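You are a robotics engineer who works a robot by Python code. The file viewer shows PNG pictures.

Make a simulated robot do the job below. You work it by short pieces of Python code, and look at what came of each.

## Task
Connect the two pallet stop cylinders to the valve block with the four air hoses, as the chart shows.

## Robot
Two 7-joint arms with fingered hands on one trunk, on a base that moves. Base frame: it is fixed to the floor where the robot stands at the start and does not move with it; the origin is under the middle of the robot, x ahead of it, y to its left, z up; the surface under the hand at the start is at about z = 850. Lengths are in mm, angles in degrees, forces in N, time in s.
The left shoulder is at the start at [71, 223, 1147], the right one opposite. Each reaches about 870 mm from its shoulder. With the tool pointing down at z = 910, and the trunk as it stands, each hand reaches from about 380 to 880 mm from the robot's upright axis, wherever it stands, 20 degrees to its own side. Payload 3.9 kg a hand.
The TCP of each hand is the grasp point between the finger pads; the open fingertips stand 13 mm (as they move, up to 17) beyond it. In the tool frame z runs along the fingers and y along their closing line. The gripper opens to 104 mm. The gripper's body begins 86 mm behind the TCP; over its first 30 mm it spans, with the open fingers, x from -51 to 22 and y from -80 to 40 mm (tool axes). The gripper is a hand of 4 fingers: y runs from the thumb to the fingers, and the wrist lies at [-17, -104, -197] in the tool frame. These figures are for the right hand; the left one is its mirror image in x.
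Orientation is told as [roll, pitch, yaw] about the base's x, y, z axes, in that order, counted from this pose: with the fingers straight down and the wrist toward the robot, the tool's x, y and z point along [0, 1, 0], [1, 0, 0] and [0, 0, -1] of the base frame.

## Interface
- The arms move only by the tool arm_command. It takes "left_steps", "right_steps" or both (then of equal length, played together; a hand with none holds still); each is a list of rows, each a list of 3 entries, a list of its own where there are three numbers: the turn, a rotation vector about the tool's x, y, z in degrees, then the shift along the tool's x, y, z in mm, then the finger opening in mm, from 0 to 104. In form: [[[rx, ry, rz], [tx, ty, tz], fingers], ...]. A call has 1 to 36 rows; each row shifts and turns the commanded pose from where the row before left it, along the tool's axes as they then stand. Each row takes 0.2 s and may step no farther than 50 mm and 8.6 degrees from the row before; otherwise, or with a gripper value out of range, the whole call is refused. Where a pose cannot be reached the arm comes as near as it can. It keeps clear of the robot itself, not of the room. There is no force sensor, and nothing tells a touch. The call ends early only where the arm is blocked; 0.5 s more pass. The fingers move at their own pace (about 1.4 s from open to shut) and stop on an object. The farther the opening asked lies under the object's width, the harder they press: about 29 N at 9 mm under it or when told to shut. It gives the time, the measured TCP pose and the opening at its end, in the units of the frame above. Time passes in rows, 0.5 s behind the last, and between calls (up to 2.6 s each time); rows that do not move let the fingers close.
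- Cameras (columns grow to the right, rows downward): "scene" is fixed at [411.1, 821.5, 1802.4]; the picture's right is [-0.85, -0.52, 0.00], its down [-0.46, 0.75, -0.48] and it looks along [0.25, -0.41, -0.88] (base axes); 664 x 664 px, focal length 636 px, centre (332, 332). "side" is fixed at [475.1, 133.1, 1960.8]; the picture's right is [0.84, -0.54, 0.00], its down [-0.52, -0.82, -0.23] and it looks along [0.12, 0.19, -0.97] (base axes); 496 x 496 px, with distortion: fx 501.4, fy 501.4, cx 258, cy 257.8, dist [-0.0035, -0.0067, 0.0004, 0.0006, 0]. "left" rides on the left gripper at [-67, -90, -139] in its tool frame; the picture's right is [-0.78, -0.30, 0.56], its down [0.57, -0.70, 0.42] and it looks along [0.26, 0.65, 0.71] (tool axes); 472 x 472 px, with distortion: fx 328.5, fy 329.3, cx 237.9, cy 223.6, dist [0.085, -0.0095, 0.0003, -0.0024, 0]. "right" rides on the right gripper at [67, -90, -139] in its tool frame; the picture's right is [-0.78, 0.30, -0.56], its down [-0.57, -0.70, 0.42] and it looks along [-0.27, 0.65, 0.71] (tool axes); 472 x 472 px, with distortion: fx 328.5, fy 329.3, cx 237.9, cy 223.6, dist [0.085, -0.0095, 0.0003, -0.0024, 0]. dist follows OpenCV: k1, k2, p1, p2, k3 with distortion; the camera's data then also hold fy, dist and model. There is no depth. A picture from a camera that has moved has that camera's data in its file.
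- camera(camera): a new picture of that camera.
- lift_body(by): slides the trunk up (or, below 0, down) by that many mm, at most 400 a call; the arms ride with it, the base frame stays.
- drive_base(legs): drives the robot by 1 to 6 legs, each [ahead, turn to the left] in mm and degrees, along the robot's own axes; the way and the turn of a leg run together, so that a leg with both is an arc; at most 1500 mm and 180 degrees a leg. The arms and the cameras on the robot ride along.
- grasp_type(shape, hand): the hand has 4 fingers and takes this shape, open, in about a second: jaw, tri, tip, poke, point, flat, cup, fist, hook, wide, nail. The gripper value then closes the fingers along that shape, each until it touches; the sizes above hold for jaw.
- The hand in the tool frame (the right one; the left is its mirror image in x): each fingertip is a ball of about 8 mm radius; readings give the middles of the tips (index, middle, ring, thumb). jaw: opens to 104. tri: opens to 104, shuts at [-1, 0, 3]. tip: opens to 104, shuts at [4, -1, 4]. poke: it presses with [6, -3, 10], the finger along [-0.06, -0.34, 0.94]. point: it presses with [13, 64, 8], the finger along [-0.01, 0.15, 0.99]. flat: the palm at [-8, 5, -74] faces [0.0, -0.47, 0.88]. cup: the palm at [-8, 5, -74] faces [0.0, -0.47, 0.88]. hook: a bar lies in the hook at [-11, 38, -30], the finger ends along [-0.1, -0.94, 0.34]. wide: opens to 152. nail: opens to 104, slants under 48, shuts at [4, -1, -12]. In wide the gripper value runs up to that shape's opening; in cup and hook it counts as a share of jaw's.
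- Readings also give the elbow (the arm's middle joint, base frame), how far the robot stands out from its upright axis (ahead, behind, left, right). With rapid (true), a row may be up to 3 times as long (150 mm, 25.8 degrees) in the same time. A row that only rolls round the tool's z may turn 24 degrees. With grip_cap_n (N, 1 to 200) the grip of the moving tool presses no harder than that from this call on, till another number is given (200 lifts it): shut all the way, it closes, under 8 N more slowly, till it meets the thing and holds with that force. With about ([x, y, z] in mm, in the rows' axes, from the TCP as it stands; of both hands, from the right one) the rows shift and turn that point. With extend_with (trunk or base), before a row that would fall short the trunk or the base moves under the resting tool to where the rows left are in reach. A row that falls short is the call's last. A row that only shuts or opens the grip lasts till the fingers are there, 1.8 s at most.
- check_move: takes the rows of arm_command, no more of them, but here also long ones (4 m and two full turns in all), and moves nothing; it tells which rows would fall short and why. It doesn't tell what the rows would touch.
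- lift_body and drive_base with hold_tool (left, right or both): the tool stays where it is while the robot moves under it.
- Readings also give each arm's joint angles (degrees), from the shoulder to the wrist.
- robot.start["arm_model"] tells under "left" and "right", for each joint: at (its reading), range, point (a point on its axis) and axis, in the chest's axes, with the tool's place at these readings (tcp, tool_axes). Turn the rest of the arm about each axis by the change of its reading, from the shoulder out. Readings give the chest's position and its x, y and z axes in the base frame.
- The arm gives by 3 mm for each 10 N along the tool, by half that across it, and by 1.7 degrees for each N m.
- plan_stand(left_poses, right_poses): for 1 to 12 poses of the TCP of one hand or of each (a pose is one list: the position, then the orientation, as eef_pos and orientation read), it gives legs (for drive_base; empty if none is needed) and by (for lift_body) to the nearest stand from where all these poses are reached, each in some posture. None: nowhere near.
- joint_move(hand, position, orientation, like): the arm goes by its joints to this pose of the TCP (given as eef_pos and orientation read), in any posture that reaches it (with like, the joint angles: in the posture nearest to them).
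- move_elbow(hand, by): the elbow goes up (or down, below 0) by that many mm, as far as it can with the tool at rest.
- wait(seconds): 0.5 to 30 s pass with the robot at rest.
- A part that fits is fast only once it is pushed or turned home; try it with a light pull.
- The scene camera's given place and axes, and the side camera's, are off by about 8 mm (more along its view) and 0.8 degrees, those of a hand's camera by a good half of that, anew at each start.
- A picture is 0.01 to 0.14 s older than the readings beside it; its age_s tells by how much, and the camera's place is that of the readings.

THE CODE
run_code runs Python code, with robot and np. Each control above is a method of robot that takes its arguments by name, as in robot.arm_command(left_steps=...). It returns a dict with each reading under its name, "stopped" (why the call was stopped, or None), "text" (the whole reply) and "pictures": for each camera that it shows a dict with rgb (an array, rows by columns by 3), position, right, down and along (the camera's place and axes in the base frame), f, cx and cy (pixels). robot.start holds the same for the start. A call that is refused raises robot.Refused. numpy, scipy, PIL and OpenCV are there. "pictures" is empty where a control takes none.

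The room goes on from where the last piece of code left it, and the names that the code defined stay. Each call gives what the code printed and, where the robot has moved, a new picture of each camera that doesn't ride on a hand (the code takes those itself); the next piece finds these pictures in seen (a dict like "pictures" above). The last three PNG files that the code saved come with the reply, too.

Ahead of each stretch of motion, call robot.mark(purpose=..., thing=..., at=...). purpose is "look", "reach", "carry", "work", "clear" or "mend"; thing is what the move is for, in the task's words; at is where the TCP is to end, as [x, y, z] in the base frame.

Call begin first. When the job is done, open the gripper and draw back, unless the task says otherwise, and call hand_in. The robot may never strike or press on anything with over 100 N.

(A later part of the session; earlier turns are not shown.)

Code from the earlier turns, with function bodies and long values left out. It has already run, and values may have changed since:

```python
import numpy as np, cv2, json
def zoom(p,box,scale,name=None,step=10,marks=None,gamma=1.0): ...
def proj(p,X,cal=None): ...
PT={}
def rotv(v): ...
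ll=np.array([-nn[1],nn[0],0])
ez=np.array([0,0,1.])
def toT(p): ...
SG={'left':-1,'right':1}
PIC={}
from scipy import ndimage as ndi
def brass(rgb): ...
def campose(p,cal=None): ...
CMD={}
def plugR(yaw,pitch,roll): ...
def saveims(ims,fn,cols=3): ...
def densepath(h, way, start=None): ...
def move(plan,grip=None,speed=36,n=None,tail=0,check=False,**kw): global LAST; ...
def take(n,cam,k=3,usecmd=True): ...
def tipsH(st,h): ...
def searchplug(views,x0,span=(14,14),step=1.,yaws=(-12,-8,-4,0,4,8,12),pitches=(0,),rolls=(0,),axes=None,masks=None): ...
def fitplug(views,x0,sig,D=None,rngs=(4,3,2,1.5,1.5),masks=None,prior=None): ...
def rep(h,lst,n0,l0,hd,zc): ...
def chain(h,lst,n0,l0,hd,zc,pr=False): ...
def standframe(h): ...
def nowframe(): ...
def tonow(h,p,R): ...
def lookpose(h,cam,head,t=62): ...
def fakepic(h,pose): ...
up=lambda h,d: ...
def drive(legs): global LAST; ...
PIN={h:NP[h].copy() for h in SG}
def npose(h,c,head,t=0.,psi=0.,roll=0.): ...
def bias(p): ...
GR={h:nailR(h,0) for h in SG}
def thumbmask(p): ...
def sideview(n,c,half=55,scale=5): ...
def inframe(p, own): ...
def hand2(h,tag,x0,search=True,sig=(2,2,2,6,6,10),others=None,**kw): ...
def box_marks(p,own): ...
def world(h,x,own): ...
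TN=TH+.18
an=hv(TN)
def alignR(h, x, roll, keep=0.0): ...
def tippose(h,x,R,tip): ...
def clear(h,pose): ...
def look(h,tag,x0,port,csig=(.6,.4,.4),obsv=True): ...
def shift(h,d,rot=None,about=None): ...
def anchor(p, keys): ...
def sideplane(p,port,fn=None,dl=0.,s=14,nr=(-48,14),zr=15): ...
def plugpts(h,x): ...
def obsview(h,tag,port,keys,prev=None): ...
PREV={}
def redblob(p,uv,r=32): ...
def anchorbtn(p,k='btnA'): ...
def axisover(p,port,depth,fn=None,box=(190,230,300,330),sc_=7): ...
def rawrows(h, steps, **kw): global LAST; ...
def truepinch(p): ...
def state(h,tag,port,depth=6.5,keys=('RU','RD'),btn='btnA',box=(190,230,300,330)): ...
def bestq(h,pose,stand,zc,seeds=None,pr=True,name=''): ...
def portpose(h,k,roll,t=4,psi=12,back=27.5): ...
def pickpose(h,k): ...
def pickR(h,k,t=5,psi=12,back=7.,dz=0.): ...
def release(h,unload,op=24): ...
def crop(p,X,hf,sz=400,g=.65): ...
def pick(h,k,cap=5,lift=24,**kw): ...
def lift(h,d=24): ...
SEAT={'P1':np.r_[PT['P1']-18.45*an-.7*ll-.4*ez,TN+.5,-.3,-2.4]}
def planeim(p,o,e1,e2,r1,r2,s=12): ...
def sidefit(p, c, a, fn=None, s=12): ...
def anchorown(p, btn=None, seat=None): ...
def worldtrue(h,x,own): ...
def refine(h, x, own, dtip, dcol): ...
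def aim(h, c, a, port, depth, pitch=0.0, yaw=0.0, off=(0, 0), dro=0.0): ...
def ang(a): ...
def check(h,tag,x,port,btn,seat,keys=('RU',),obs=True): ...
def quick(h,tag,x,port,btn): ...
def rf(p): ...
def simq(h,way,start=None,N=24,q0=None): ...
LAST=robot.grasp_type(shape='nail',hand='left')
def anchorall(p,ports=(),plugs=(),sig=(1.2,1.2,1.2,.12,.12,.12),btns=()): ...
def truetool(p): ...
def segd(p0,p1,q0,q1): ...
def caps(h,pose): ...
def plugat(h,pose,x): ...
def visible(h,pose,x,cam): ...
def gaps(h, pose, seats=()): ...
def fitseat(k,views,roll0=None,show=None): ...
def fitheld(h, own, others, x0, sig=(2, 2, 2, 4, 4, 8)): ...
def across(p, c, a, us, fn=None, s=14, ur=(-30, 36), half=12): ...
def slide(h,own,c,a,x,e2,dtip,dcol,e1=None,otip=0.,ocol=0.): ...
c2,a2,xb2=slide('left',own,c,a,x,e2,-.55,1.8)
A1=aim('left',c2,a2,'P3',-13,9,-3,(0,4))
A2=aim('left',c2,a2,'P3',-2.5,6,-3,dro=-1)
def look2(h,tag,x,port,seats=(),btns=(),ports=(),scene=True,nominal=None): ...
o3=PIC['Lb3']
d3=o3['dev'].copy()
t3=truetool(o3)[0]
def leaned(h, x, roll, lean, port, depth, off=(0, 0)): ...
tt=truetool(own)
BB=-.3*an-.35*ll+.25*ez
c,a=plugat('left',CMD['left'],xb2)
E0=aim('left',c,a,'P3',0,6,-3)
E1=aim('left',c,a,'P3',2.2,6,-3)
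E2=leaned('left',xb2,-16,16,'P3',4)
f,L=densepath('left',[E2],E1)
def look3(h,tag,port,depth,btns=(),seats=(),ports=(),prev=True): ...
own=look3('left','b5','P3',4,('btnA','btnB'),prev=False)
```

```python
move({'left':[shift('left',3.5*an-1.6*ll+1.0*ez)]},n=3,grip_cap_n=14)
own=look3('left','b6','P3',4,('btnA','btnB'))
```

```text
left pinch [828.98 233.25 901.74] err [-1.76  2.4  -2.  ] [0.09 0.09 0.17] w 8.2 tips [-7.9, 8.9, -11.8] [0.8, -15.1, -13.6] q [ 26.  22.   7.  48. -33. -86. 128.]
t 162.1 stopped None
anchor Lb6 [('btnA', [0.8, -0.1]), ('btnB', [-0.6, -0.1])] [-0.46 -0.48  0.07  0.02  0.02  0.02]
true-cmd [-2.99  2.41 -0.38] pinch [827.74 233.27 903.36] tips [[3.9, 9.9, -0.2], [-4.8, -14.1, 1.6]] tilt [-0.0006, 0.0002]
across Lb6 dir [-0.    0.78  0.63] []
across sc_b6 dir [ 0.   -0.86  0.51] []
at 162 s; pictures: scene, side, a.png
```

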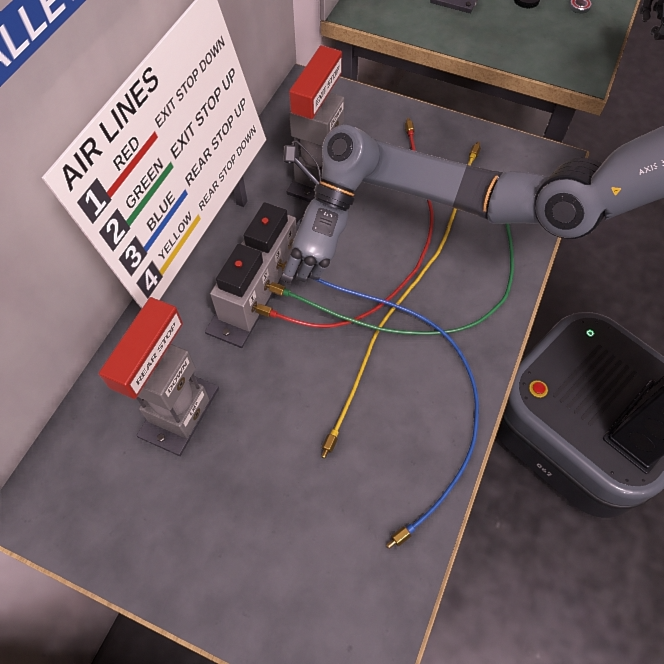

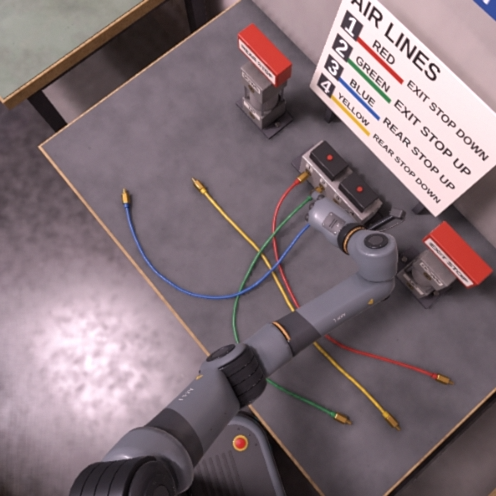

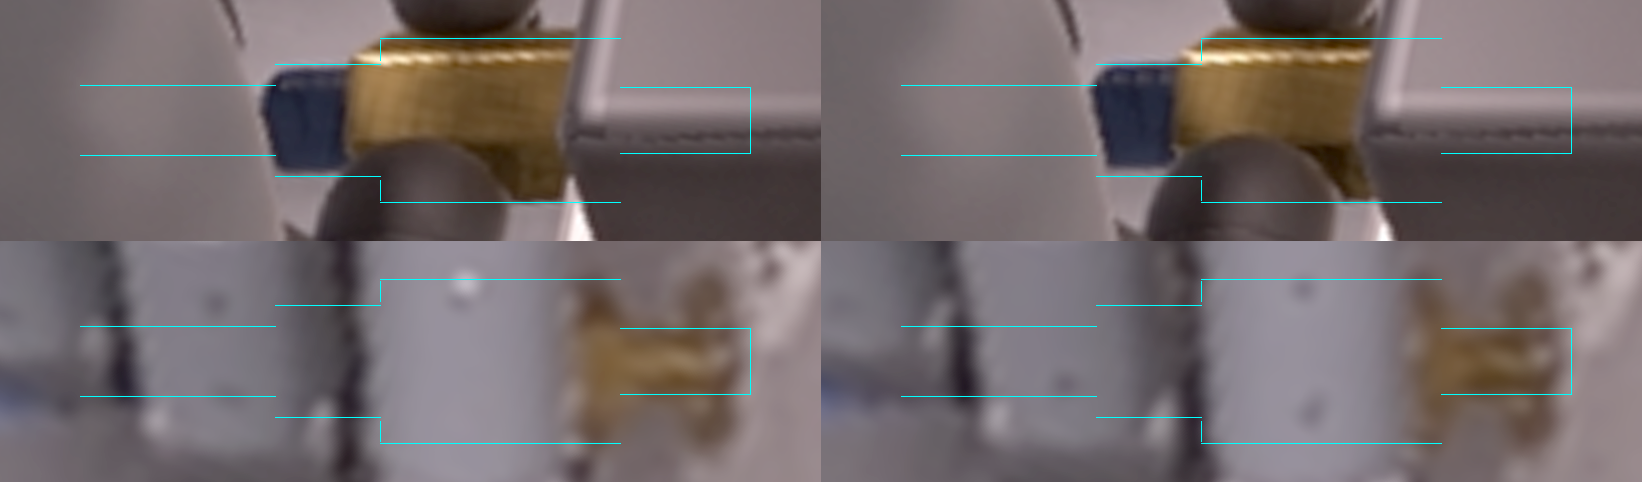

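```python
def pivot(h,pose,lean):
    p,R=pose; M=R@GR[h].T; o=p+R@PIN[h]; t=tipsH(LAST,h); mid=o+M@t.mean(0); w=M@(t[0]-t[1]); w/=np.linalg.norm(w); w*=np.sign(w@ll); Q=rotv(-lean*w)
    return mid+Q@(p-mid),Q@R
def turn(h,pose,yaw,pitch=0.,roll=0.,arm=25.):
    # turn about the plug's tip, taken 'arm' mm ahead of the pinch
    p,R=pose; tip=p+R@PIN[h]+arm*an-2.5*ez; Q=rotv(yaw*ez-pitch*ll+roll*an); return tip+Q@(p-tip),Q@R
ps=turn('left',CMD['left'],3.2); ps=pivot('left',ps,4); ps=(ps[0]+1.2*ll+.8*ez+1.0*an,ps[1])
move({'left':[ps]},n=3)
own=look3('left','b7','P3',4,('btnA','btnB'))
```

```text
left pinch [831.29 230.7  902.38] err [-0.58  0.01 -2.15] [-0.09  0.35 -0.24] w 7.6 tips [-7.9, 8.9, -11.8] [0.8, -15.1, -13.6] q [ 26.  21.   8.  48. -34. -86. 132.]
t 163.0 stopped None
anchor Lb7 [('btnA', [0.9, -0.0]), ('btnB', [-0.5, -0.3])] [ 0.05 -1.03 -0.08  0.04  0.03  0.02]
true-cmd [-1.6   0.78 -1.04] pinch [830.26 231.46 903.49] tips [[3.9, 9.9, -0.2], [-4.8, -14.1, 1.6]] tilt [-0.0007, 0.0003]
across Lb7 dir [-0.    0.79  0.62] []
across sc_b7 dir [ 0.   -0.86  0.51] []
at 163 s; pictures: scene, side, a.png
```

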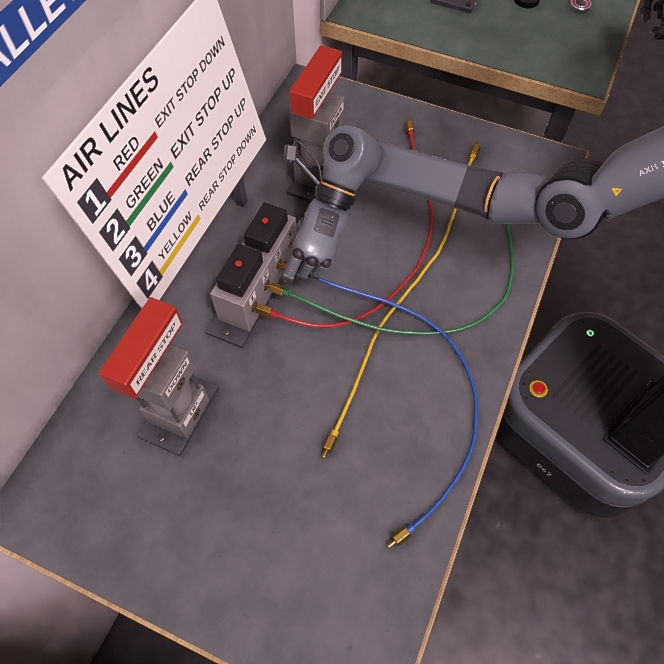

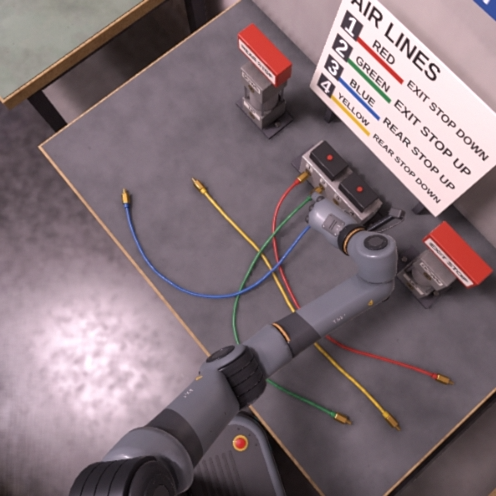

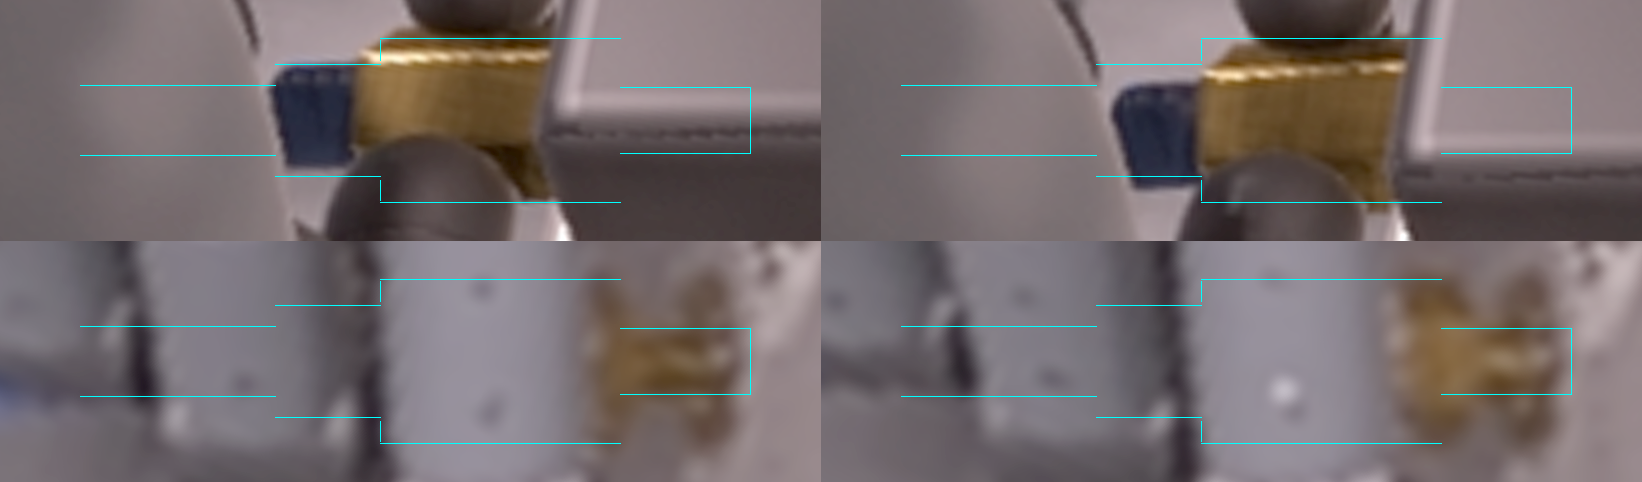

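```python
ps=turn('left',CMD['left'],-1.2); ps=pivot('left',ps,2); ps=(ps[0]+.7*ez+3.0*an-.2*ll,ps[1])
move({'left':[ps]},n=3)
own=look3('left','b8','P3',6.5,('btnA','btnB')); zoom(own,(150,170,330,420),3,'b.png',step=20,gamma=.7)
```

```text
left pinch [831.4  230.88 903.27] err [-3.48 -0.09 -1.95] [ 0.14  0.3  -0.12] w 7.6 tips [-7.9, 8.9, -11.8] [2.0, -14.4, -12.9] q [ 24.  21.   7.  50. -34. -84. 133.]
t 163.9 stopped None
anchor Lb8 [('btnA', [0.0, 0.6]), ('btnB', [0.1, -0.8])] [ 0.43 -1.32  0.14  0.    0.01 -0.01]
true-cmd [-3.31  0.8  -0.87] pinch [831.56 231.77 904.34] tips [[3.9, 9.9, -0.2], [-6.0, -13.4, 0.9]] tilt [-0.001, 0.0001]
across Lb8 dir [-0.    0.79  0.62] []
across sc_b8 dir [ 0.   -0.86  0.51] []
at 164 s; pictures: scene, side, a.png, b.png
```

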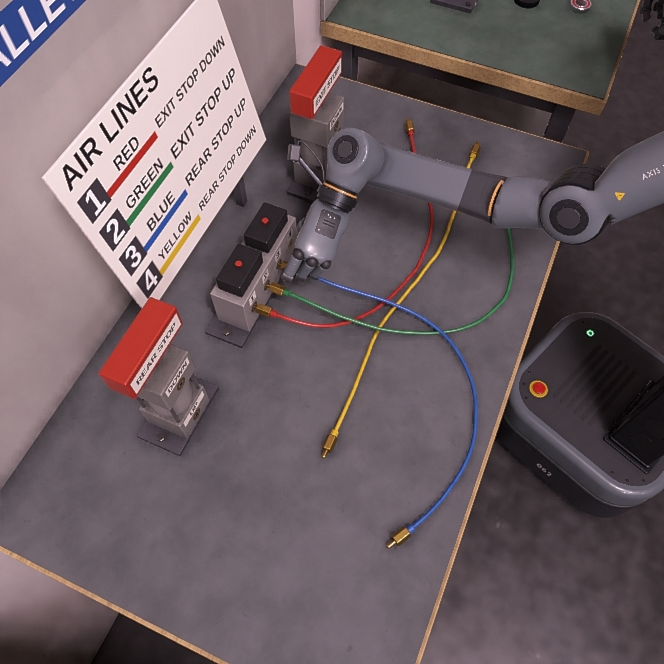

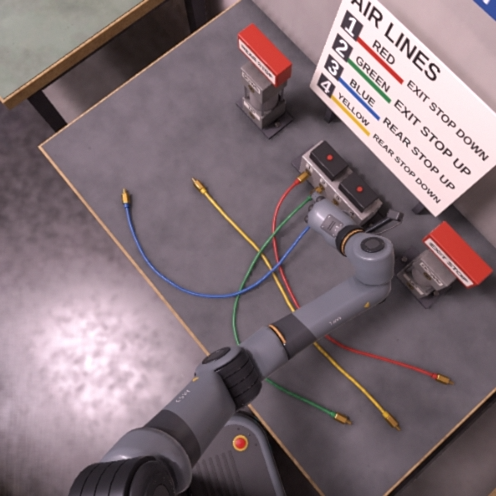

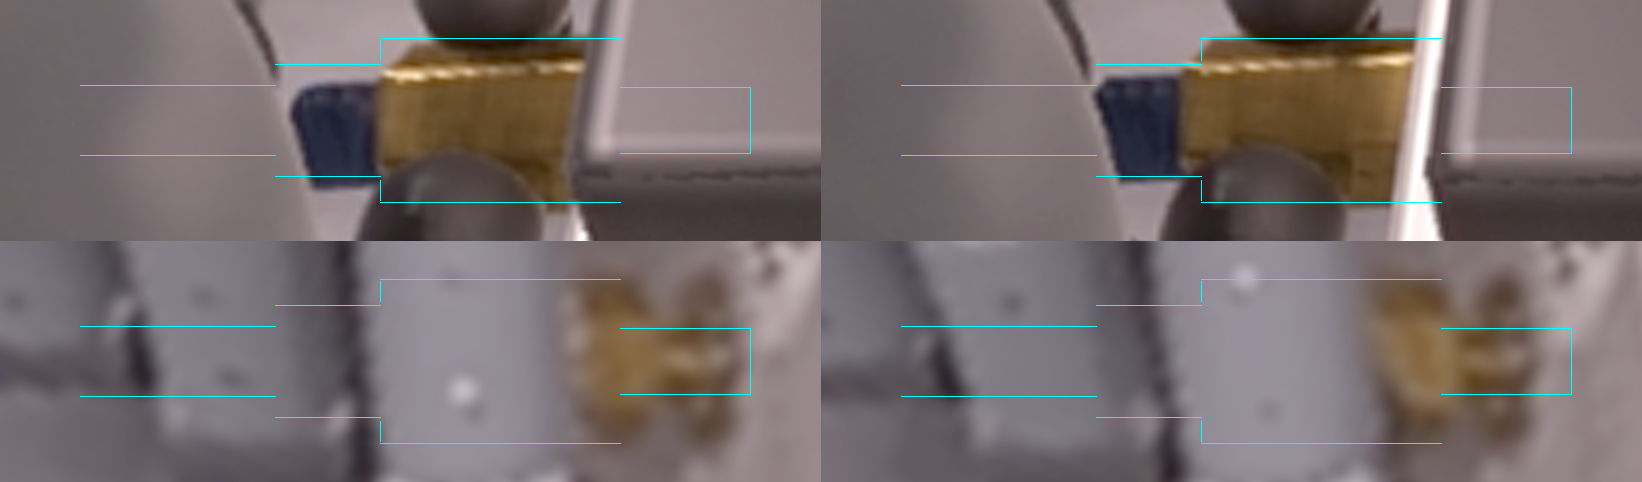

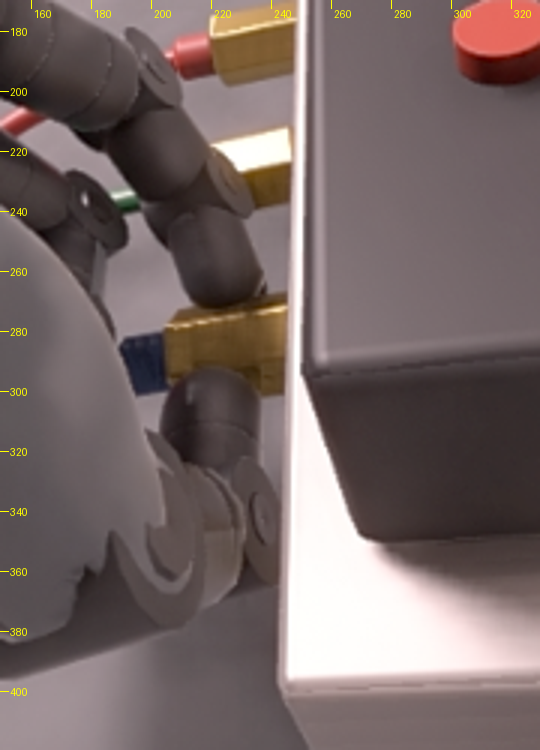

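```python
def wiggle(h,push,amp=(2.5,1.2,5),turns=1.5,n=12,cap=24,drift=np.zeros(3)):
    base=CMD[h]; st=[]
    for i in range(1,n+1):
        s=i/n; e=min(1,3*s,3*(1-s)+1e-9); ph=2*np.pi*turns*s
        p,R=turn(h,base,amp[0]*e*np.cos(ph),0,amp[2]*e*np.sin(2*ph)); st.append(((p+(push*an+drift)*min(1,3*s)+amp[1]*e*np.sin(ph)*ez,R),0))
    rawrows(h,st,grip_cap_n=cap)
robot.mark(purpose='work',thing='press the blue hose plug home in valve port 3',at=list(CMD['left'][0]+3.5*an))
wiggle('left',3.5,drift=.4*ez-.5*ll)
own=look3('left','b9','P3',6.5,('btnA','btnB')); zoom(own,(150,170,330,420),3,'b.png',step=20,gamma=.7)
```

```text
left pinch [835.   231.7  904.07] err [-3.33  1.22 -1.55] [ 0.14  0.08 -0.05] w 5.3 tips [-8.6, 9.8, -10.9] [2.0, -14.4, -12.9] q [ 25.  21.   8.  49. -34. -84. 133.]
t 166.7 stopped None
anchor Lb9 [('btnA', [0.1, -0.3]), ('btnB', [-0.2, 0.0])] [-0.41 -0.47 -0.13  0.03 -0.    0.  ]
true-cmd [-3.96  1.18 -0.84] pinch [834.37 231.65 904.78] tips [[4.6, 10.8, -1.1], [-6.0, -13.4, 0.9]] tilt [-0.0015, -0.0001]
across Lb9 dir [-0.    0.79  0.61] []
across sc_b9 dir [ 0.   -0.86  0.51] []
at 167 s; pictures: scene, side, a.png, b.png
```

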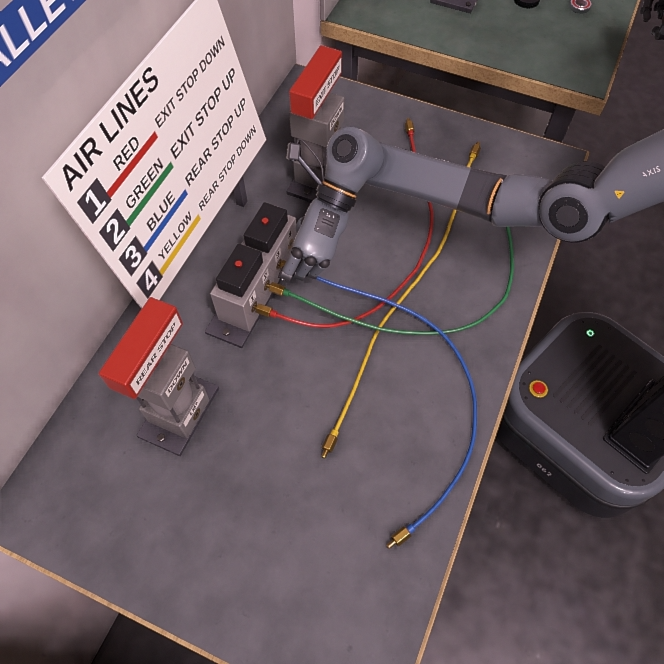

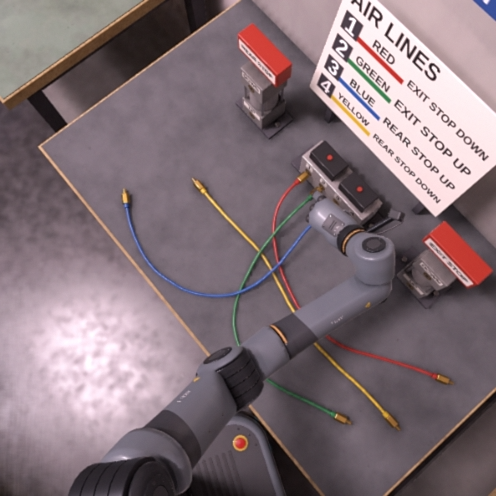

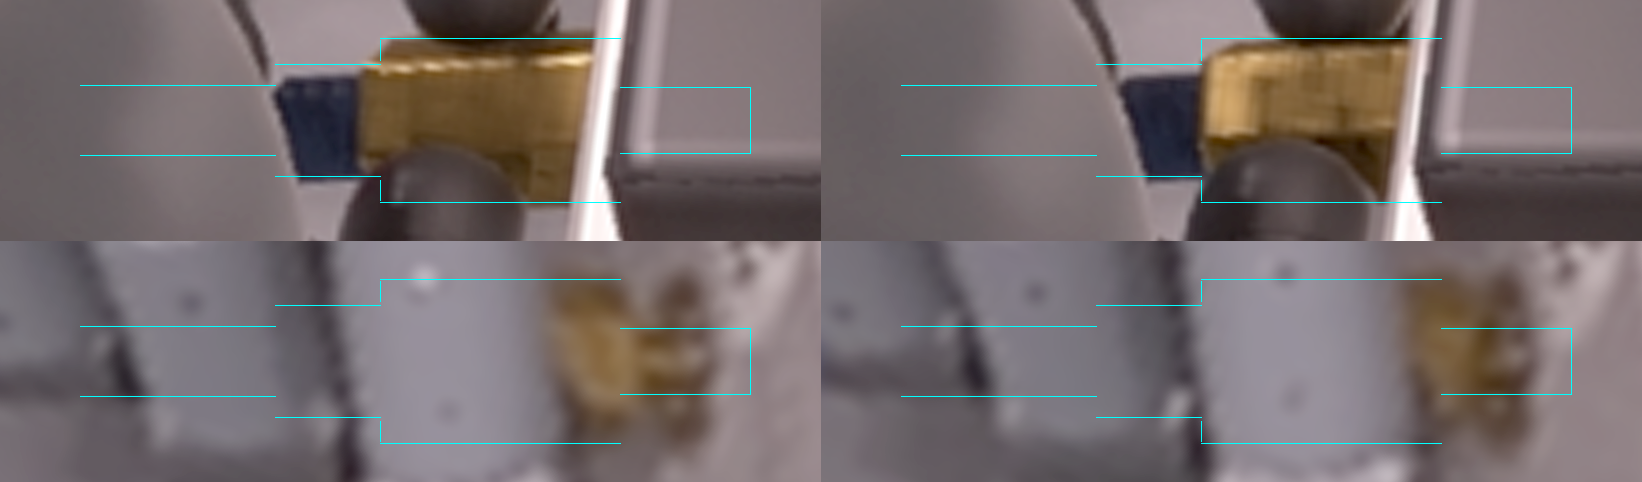

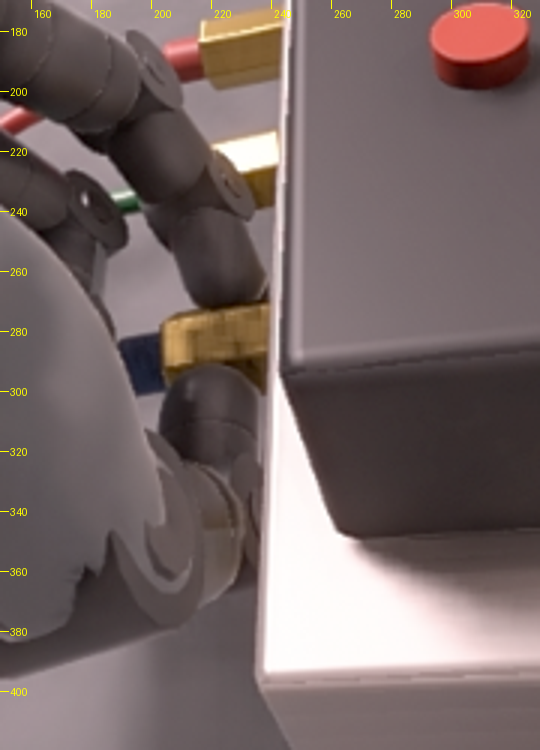

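```python
print(gaps('left',truetool(own),('P2',)))
wiggle('left',5.5,amp=(2.2,1.1,4),turns=2,n=14,drift=-.6*ll)
own=look3('left','b10','P3',13,('btnA','btnB')); zoom(own,(150,170,330,420),3,'b.png',step=20,gamma=.7)
```

```text
{'block': (-1.2, 7), 'solB': (9.8, 7), 'P2': (8.1, 1), 'chart': 74.5}
left pinch [839.66 229.74 905.49] err [-4.26 -0.24 -0.15] [-0.26  0.43  0.02] w 5.6 tips [-8.6, 9.8, -10.9] [0.9, -15.6, -12.5] q [ 26.  21.   8.  48. -34. -83. 133.]
t 169.8 stopped None
anchor Lb10 [('btnA', [0.6, 0.6]), ('btnB', [-0.4, -0.6])] [-0.03 -0.69  0.35 -0.01  0.02  0.02]
true-cmd [-5.6   0.53 -0.62] pinch [838.32 230.51 905.02] tips [[4.6, 10.8, -1.1], [-4.9, -14.6, 0.5]] tilt [-0.0013, 0.0002]
across Lb10 dir [-0.    0.79  0.61] []
across sc_b10 dir [ 0.   -0.86  0.51] []
at 170 s; pictures: scene, side, a.png, b.png
```

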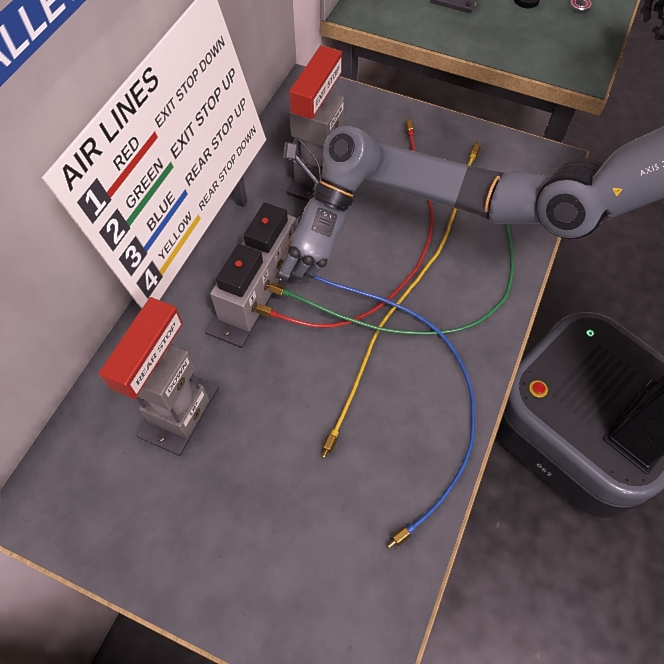

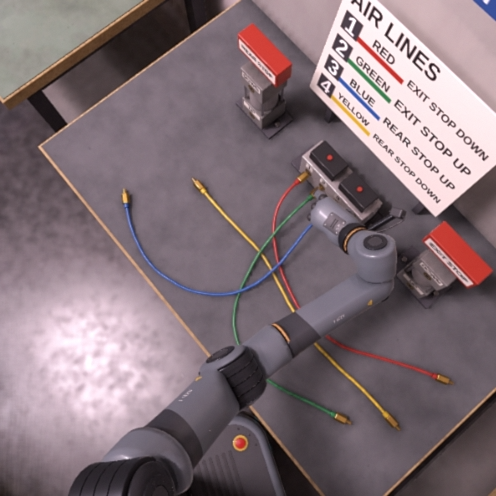

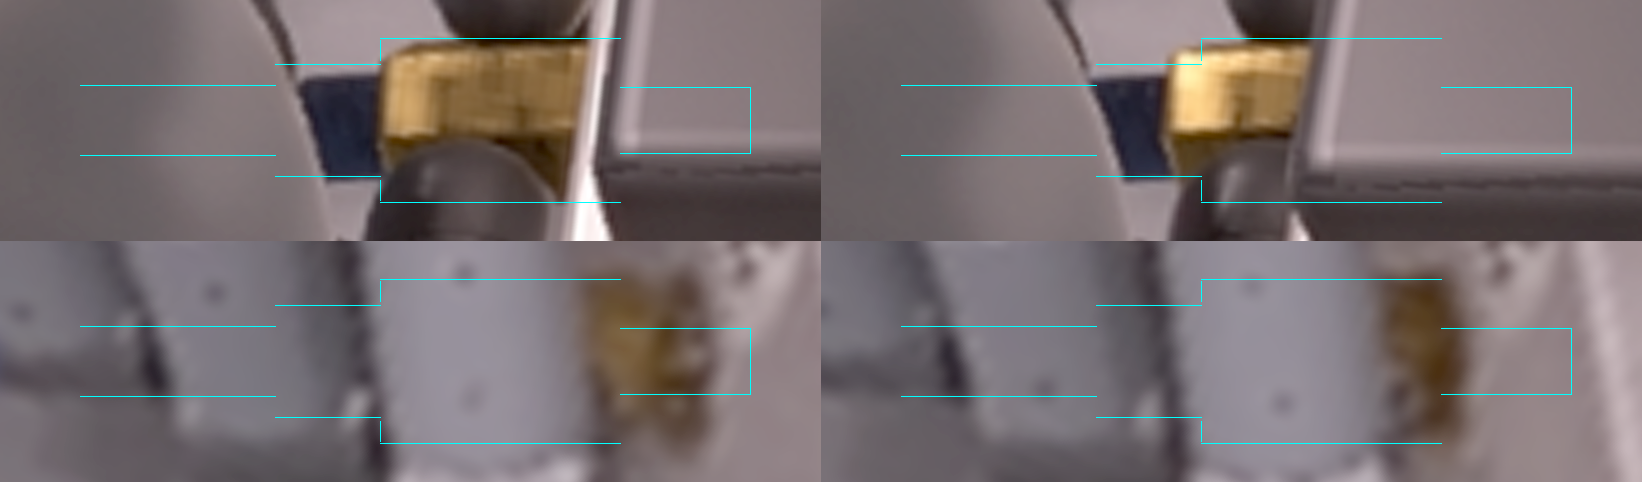

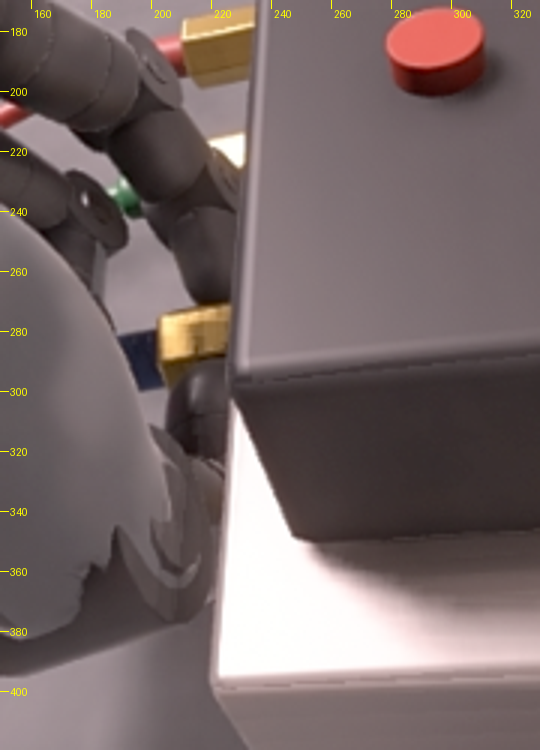

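```python
def depthfit(p,k,d0,roll=None,rng=(2.5,2,1.5)):
    x0=np.r_[PT[k]+(d0-25)*an,TN,0,0 if roll is None else roll]; m=[thumbmask(p)]
    x0=searchplug([p],x0,(2.5,1),.5,yaws=(0,),rolls=(-25,-15,-5,5,15,25) if roll is None else (0,),axes=(an,ll),masks=m)
    x,sg,D,ims=fitplug([p],x0,np.array([2,.5,.3,1,.5,6]),rngs=rng,masks=m); print(p['name'],k,'depth %.1f'%((x[:3]-PT[k])@an+25),toT(x[:3]-PT[k])[1:],round(x[5])); return ims[0]
ims=[]
for t,d in (('Lb8',6.5),('Lb9',8.5),('Lb10',12)):
    ims+=[depthfit(PIC[t],'P3',d),depthfit(PIC[t],'P1',6.5,-2)]
saveims([ims[i] for i in (0,2,4,1,3,5)],'a.png')
saveims([crop(PIC[t],PT['P3']-8*an,14,450) for t in ('sc_b8','sc_b9','sc_b10')],'b.png')
```

```text
Lb8 P3 depth 4.6 [-0.24 -0.07] 23
Lb8 P1 depth 7.7 [0.63 0.19] 2
Lb9 P3 depth 9.1 [-0.11 -0.09] 14
Lb9 P1 depth 7.9 [-0.13  0.21] 2
Lb10 P3 depth 12.4 [-0.08 -0.17] 11
Lb10 P1 depth 7.1 [0.19 0.22] 2
at 170 s; pictures: a.png, b.png
```

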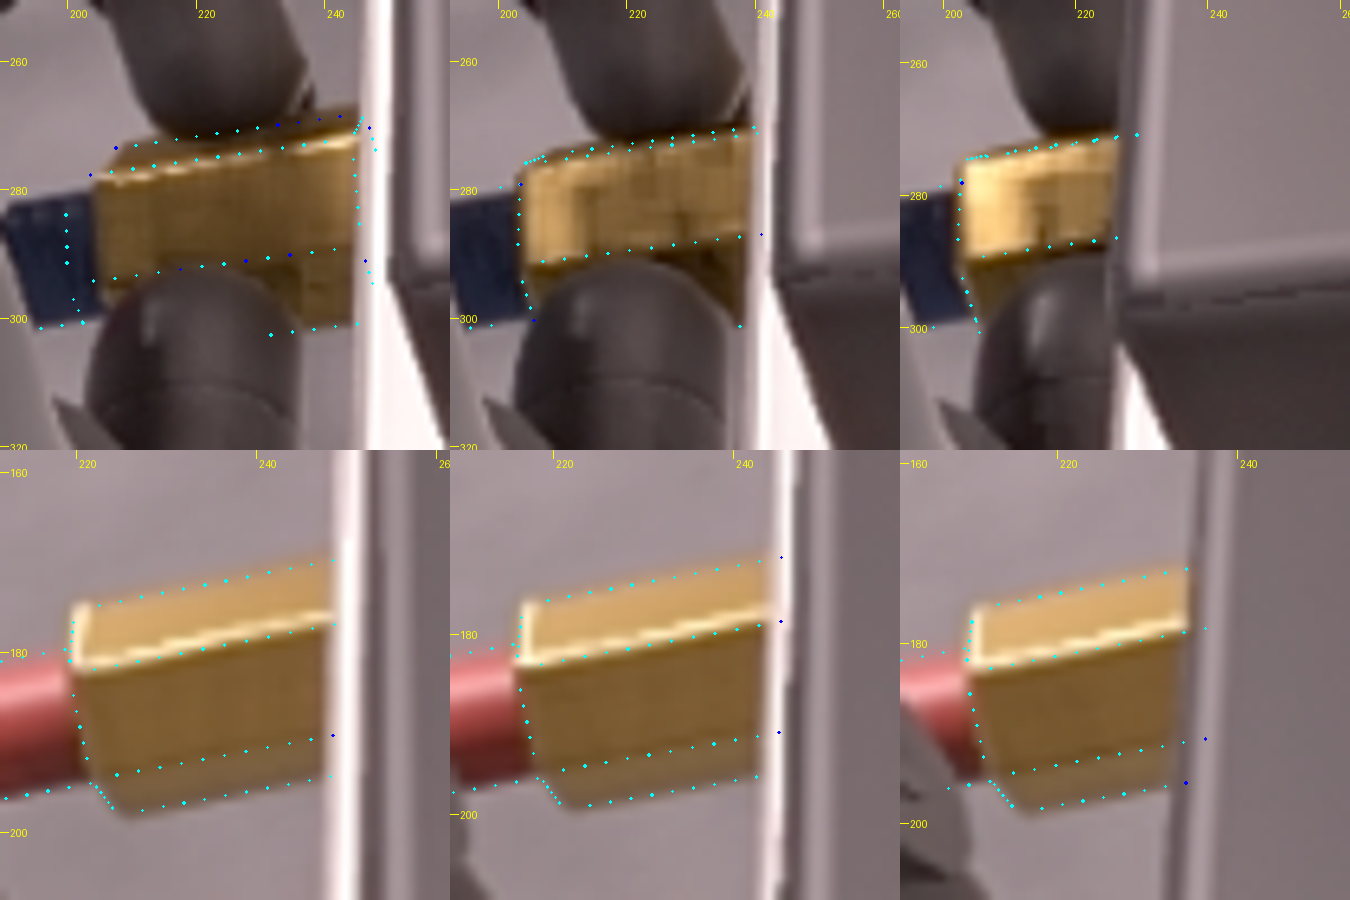

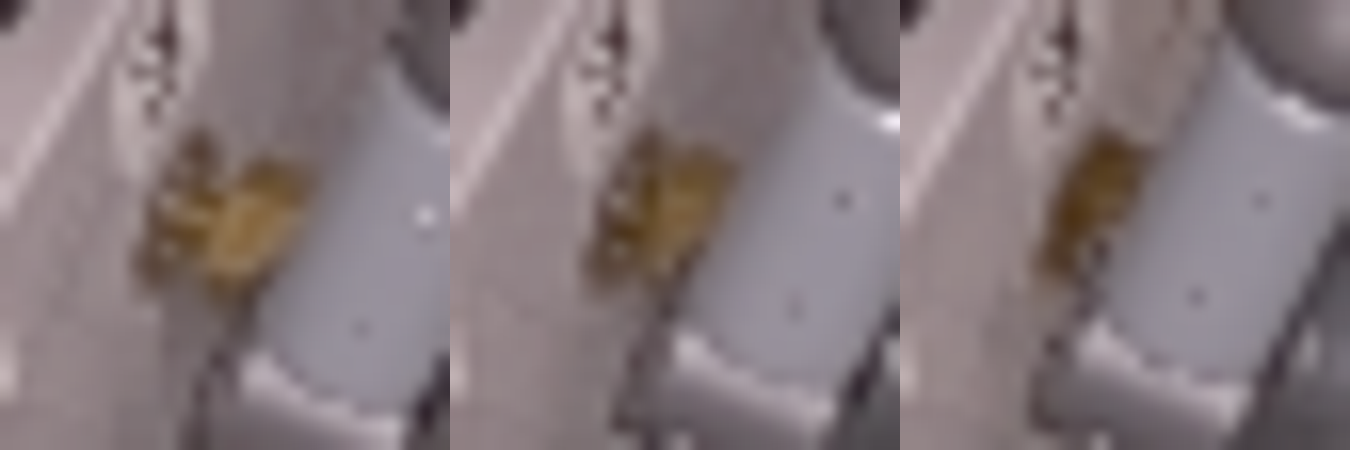

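```python
def wiggle(h,push,amp=(2.5,1.2,5),turns=1.5,n=12,cap=24,drift=np.zeros(3),arm=25.,ramp=3.,lat=0.):
    base=CMD[h]; st=[]
    for i in range(1,n+1):
        s=i/n; e=min(1,4*s,4*(1-s)+1e-9); ph=2*np.pi*turns*s
        p,R=turn(h,base,amp[0]*e*np.cos(ph),0,amp[2]*e*np.sin(2*ph),arm); st.append(((p+(push*an+drift)*min(1,ramp*s)+amp[1]*e*np.sin(ph)*ez-lat*e*np.cos(ph)*ll,R),0))
    rawrows(h,st,grip_cap_n=cap)
def behind(h,R,port,depth,gap=8.,off=(0,0)):
    # TCP pose with the fingertips on the hose, 'gap' mm behind the plug's shoulder
    M=R@GR[h].T; X=PT[port]+(depth-37-gap)*an+off[0]*ll+off[1]*ez; return X-M@np.array([0,2.2*SG[h],-1.5])-R@PIN[h],R
pc,Rc_=CMD['left']; tg=behind('left',Rc_,'P3',11.8); tg=(tg[0]-np.array(-.3*an+.3*ll-.6*ez),tg[1]); print(toT(tg[0]+Rc_@PIN['left']),gaps('left',tg,('P2',)))
q1=pc-5*an+.5*ll-.5*ez
rawrows('left',[((q1,Rc_),0),((q1,Rc_),18),((q1*.6+tg[0]*.4,Rc_),18),((q1*.15+tg[0]*.85,Rc_),18),(tg,18),(tg,18),(tg,0)],grip_cap_n=12)
own=look3('left','b11','P3',12,('btnA','btnB'),('P1',)); zoom(own,(150,170,330,420),3,'b.png',step=20,gamma=.7)
saveims([depthfit(own,'P3',12),depthfit(own,'P1',6.5,-2)],'c.png')
```

```text
[818.42 232.26 902.49] {'P2': (6.5, 1), 'chart': 90.5}
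left pinch [818.83 232.71 903.07] err [0.45 0.45 0.58] [ 0.05 -0.19 -0.08] w 4.4 tips [-8.4, 6.9, -12.2] [0.1, -13.9, -12.9] q [ 21.  19.   9.  56. -35. -85. 132.]
t 173.4 stopped None
anchor Lb11 [('P1', [-0.6, 0.5]), ('btnA', [0.9, -0.4]), ('btnB', [0.4, -0.6])] [ 0.16 -0.3  -1.2  -0.06 -0.06 -0.  ]
true-cmd [-0.47 -0.92  0.78] pinch [817.93 231.34 903.27] tips [[4.4, 7.9, 0.2], [-4.1, -12.9, 0.9]] tilt [0.0, 0.0001]
across Lb11 dir [-0.    0.79  0.62] []
across sc_b11 dir [ 0.   -0.86  0.51] []
Lb11 P3 depth 9.3 [-0.5  -0.16] 10
Lb11 P1 depth 7.0 [-0.56  0.09] 3
at 173 s; pictures: scene, side, a.png, b.png, c.png
```

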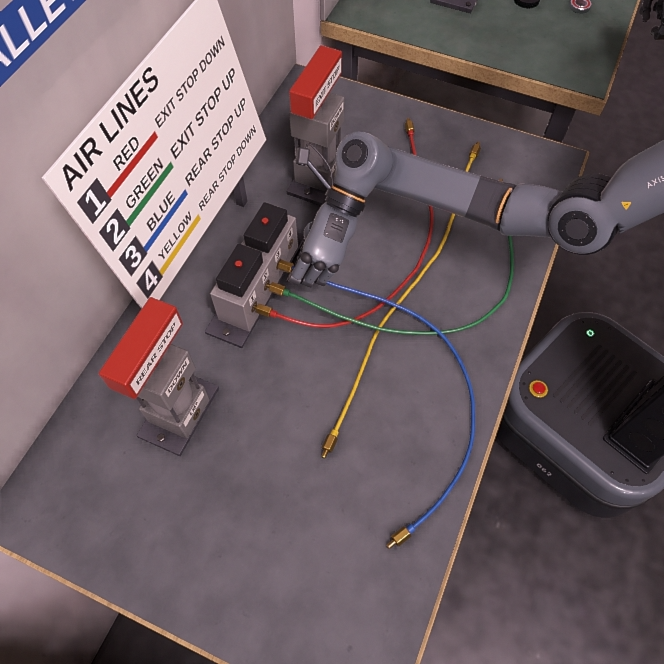

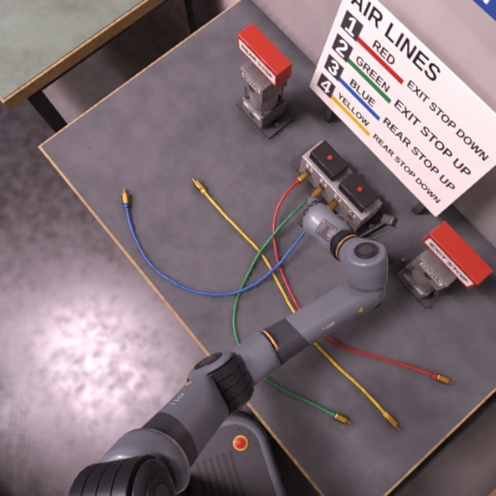

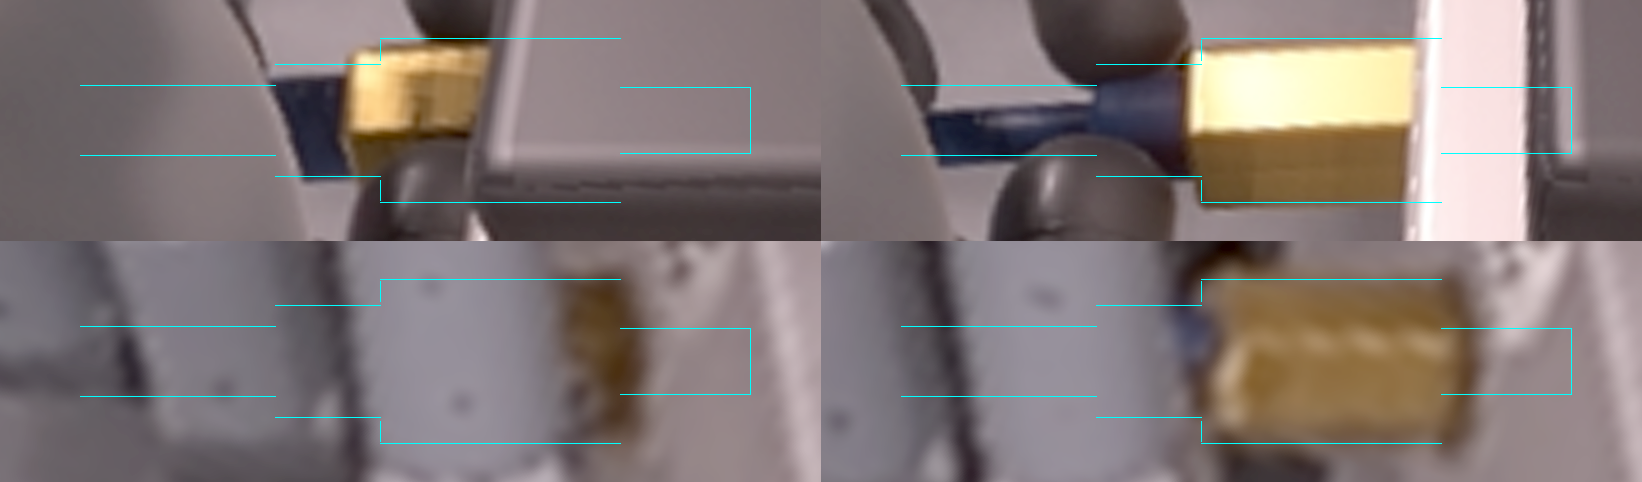

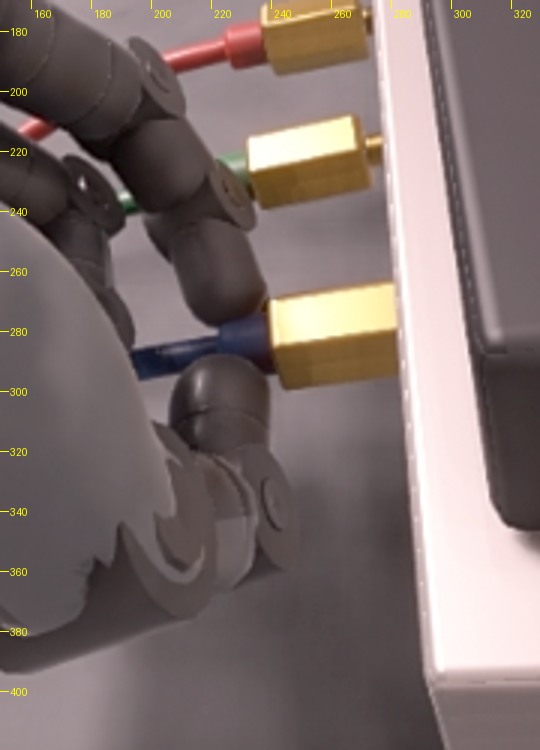

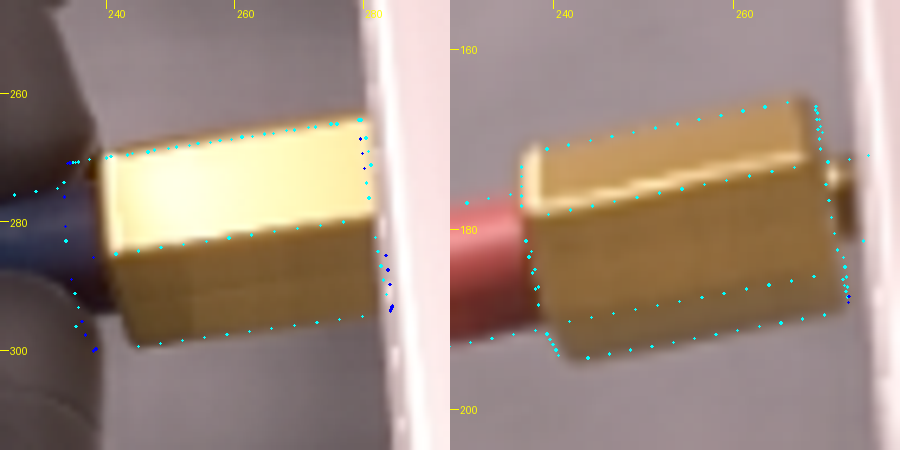

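```python
def rearpos(p,k,roll,s=20):
    # depth of a plug from the rear edge of its hex, on the flat that faces the camera
    best=None; cam=campose(p)[0]; R=plugR(TN,0,roll)
    nrm=[R@np.array([0,np.cos(t),np.sin(t)]) for t in np.radians(np.arange(30,390,60))]; d=cam-PT[k]; nv=max(nrm,key=lambda v:v@d)
    e=np.cross(nv,an); im,U,V=planeim(p,PT[k]+7.5*nv,an,e,(-36,-20),(-2.5,2.5),s); pr=ndi.gaussian_filter1d((brass(im)*np.sqrt(im.sum(-1)/400.)).mean(0),4,order=1)
    return U[0,pr.argmax()]+37
for t in ('Lb8','Lb9','Lb10','Lb11'): print(t,round(rearpos(PIC[t],'P3',10),1),round(rearpos(PIC[t],'P1',0),1))
wiggle('left',9,amp=(1.8,1.1,0),turns=1.5,n=12,cap=12,drift=-.6*ll-.4*ez,arm=39)
own=look3('left','b12','P3',12,('btnA','btnB'),('P1',)); zoom(own,(150,170,330,420),3,'b.png',step=20,gamma=.7)
print(round(rearpos(own,'P3',10),1),round(rearpos(own,'P1',0),1))
```

```text
Lb8 7.0 8.6
Lb9 9.0 7.0
Lb10 12.0 3.4
Lb11 11.8 6.4
left pinch [819.43 233.81 902.36] err [-7.99  2.16  0.28] [ 0.18 -0.01  0.03] w 4.5 tips [-8.4, 6.9, -12.2] [1.3, -13.1, -14.1] q [ 22.  20.   9.  53. -35. -84. 132.]
t 175.9 stopped None
anchor Lb12 [('P1', [-0.6, 0.5]), ('btnA', [1.1, -0.5]), ('btnB', [0.4, -0.5])] [ 0.39 -0.24 -1.33 -0.06 -0.06  0.  ]
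true-cmd [-7.65  1.13  1.18] pinch [819.79 232.79 903.27] tips [[4.4, 7.9, 0.2], [-5.3, -12.1, 2.1]] tilt [-0.0027, -0.0003]
across Lb12 dir [-0.    0.79  0.61] []
across sc_b12 dir [ 0.   -0.86  0.51] []
12.0 6.4
at 176 s; pictures: scene, side, a.png, b.png
```

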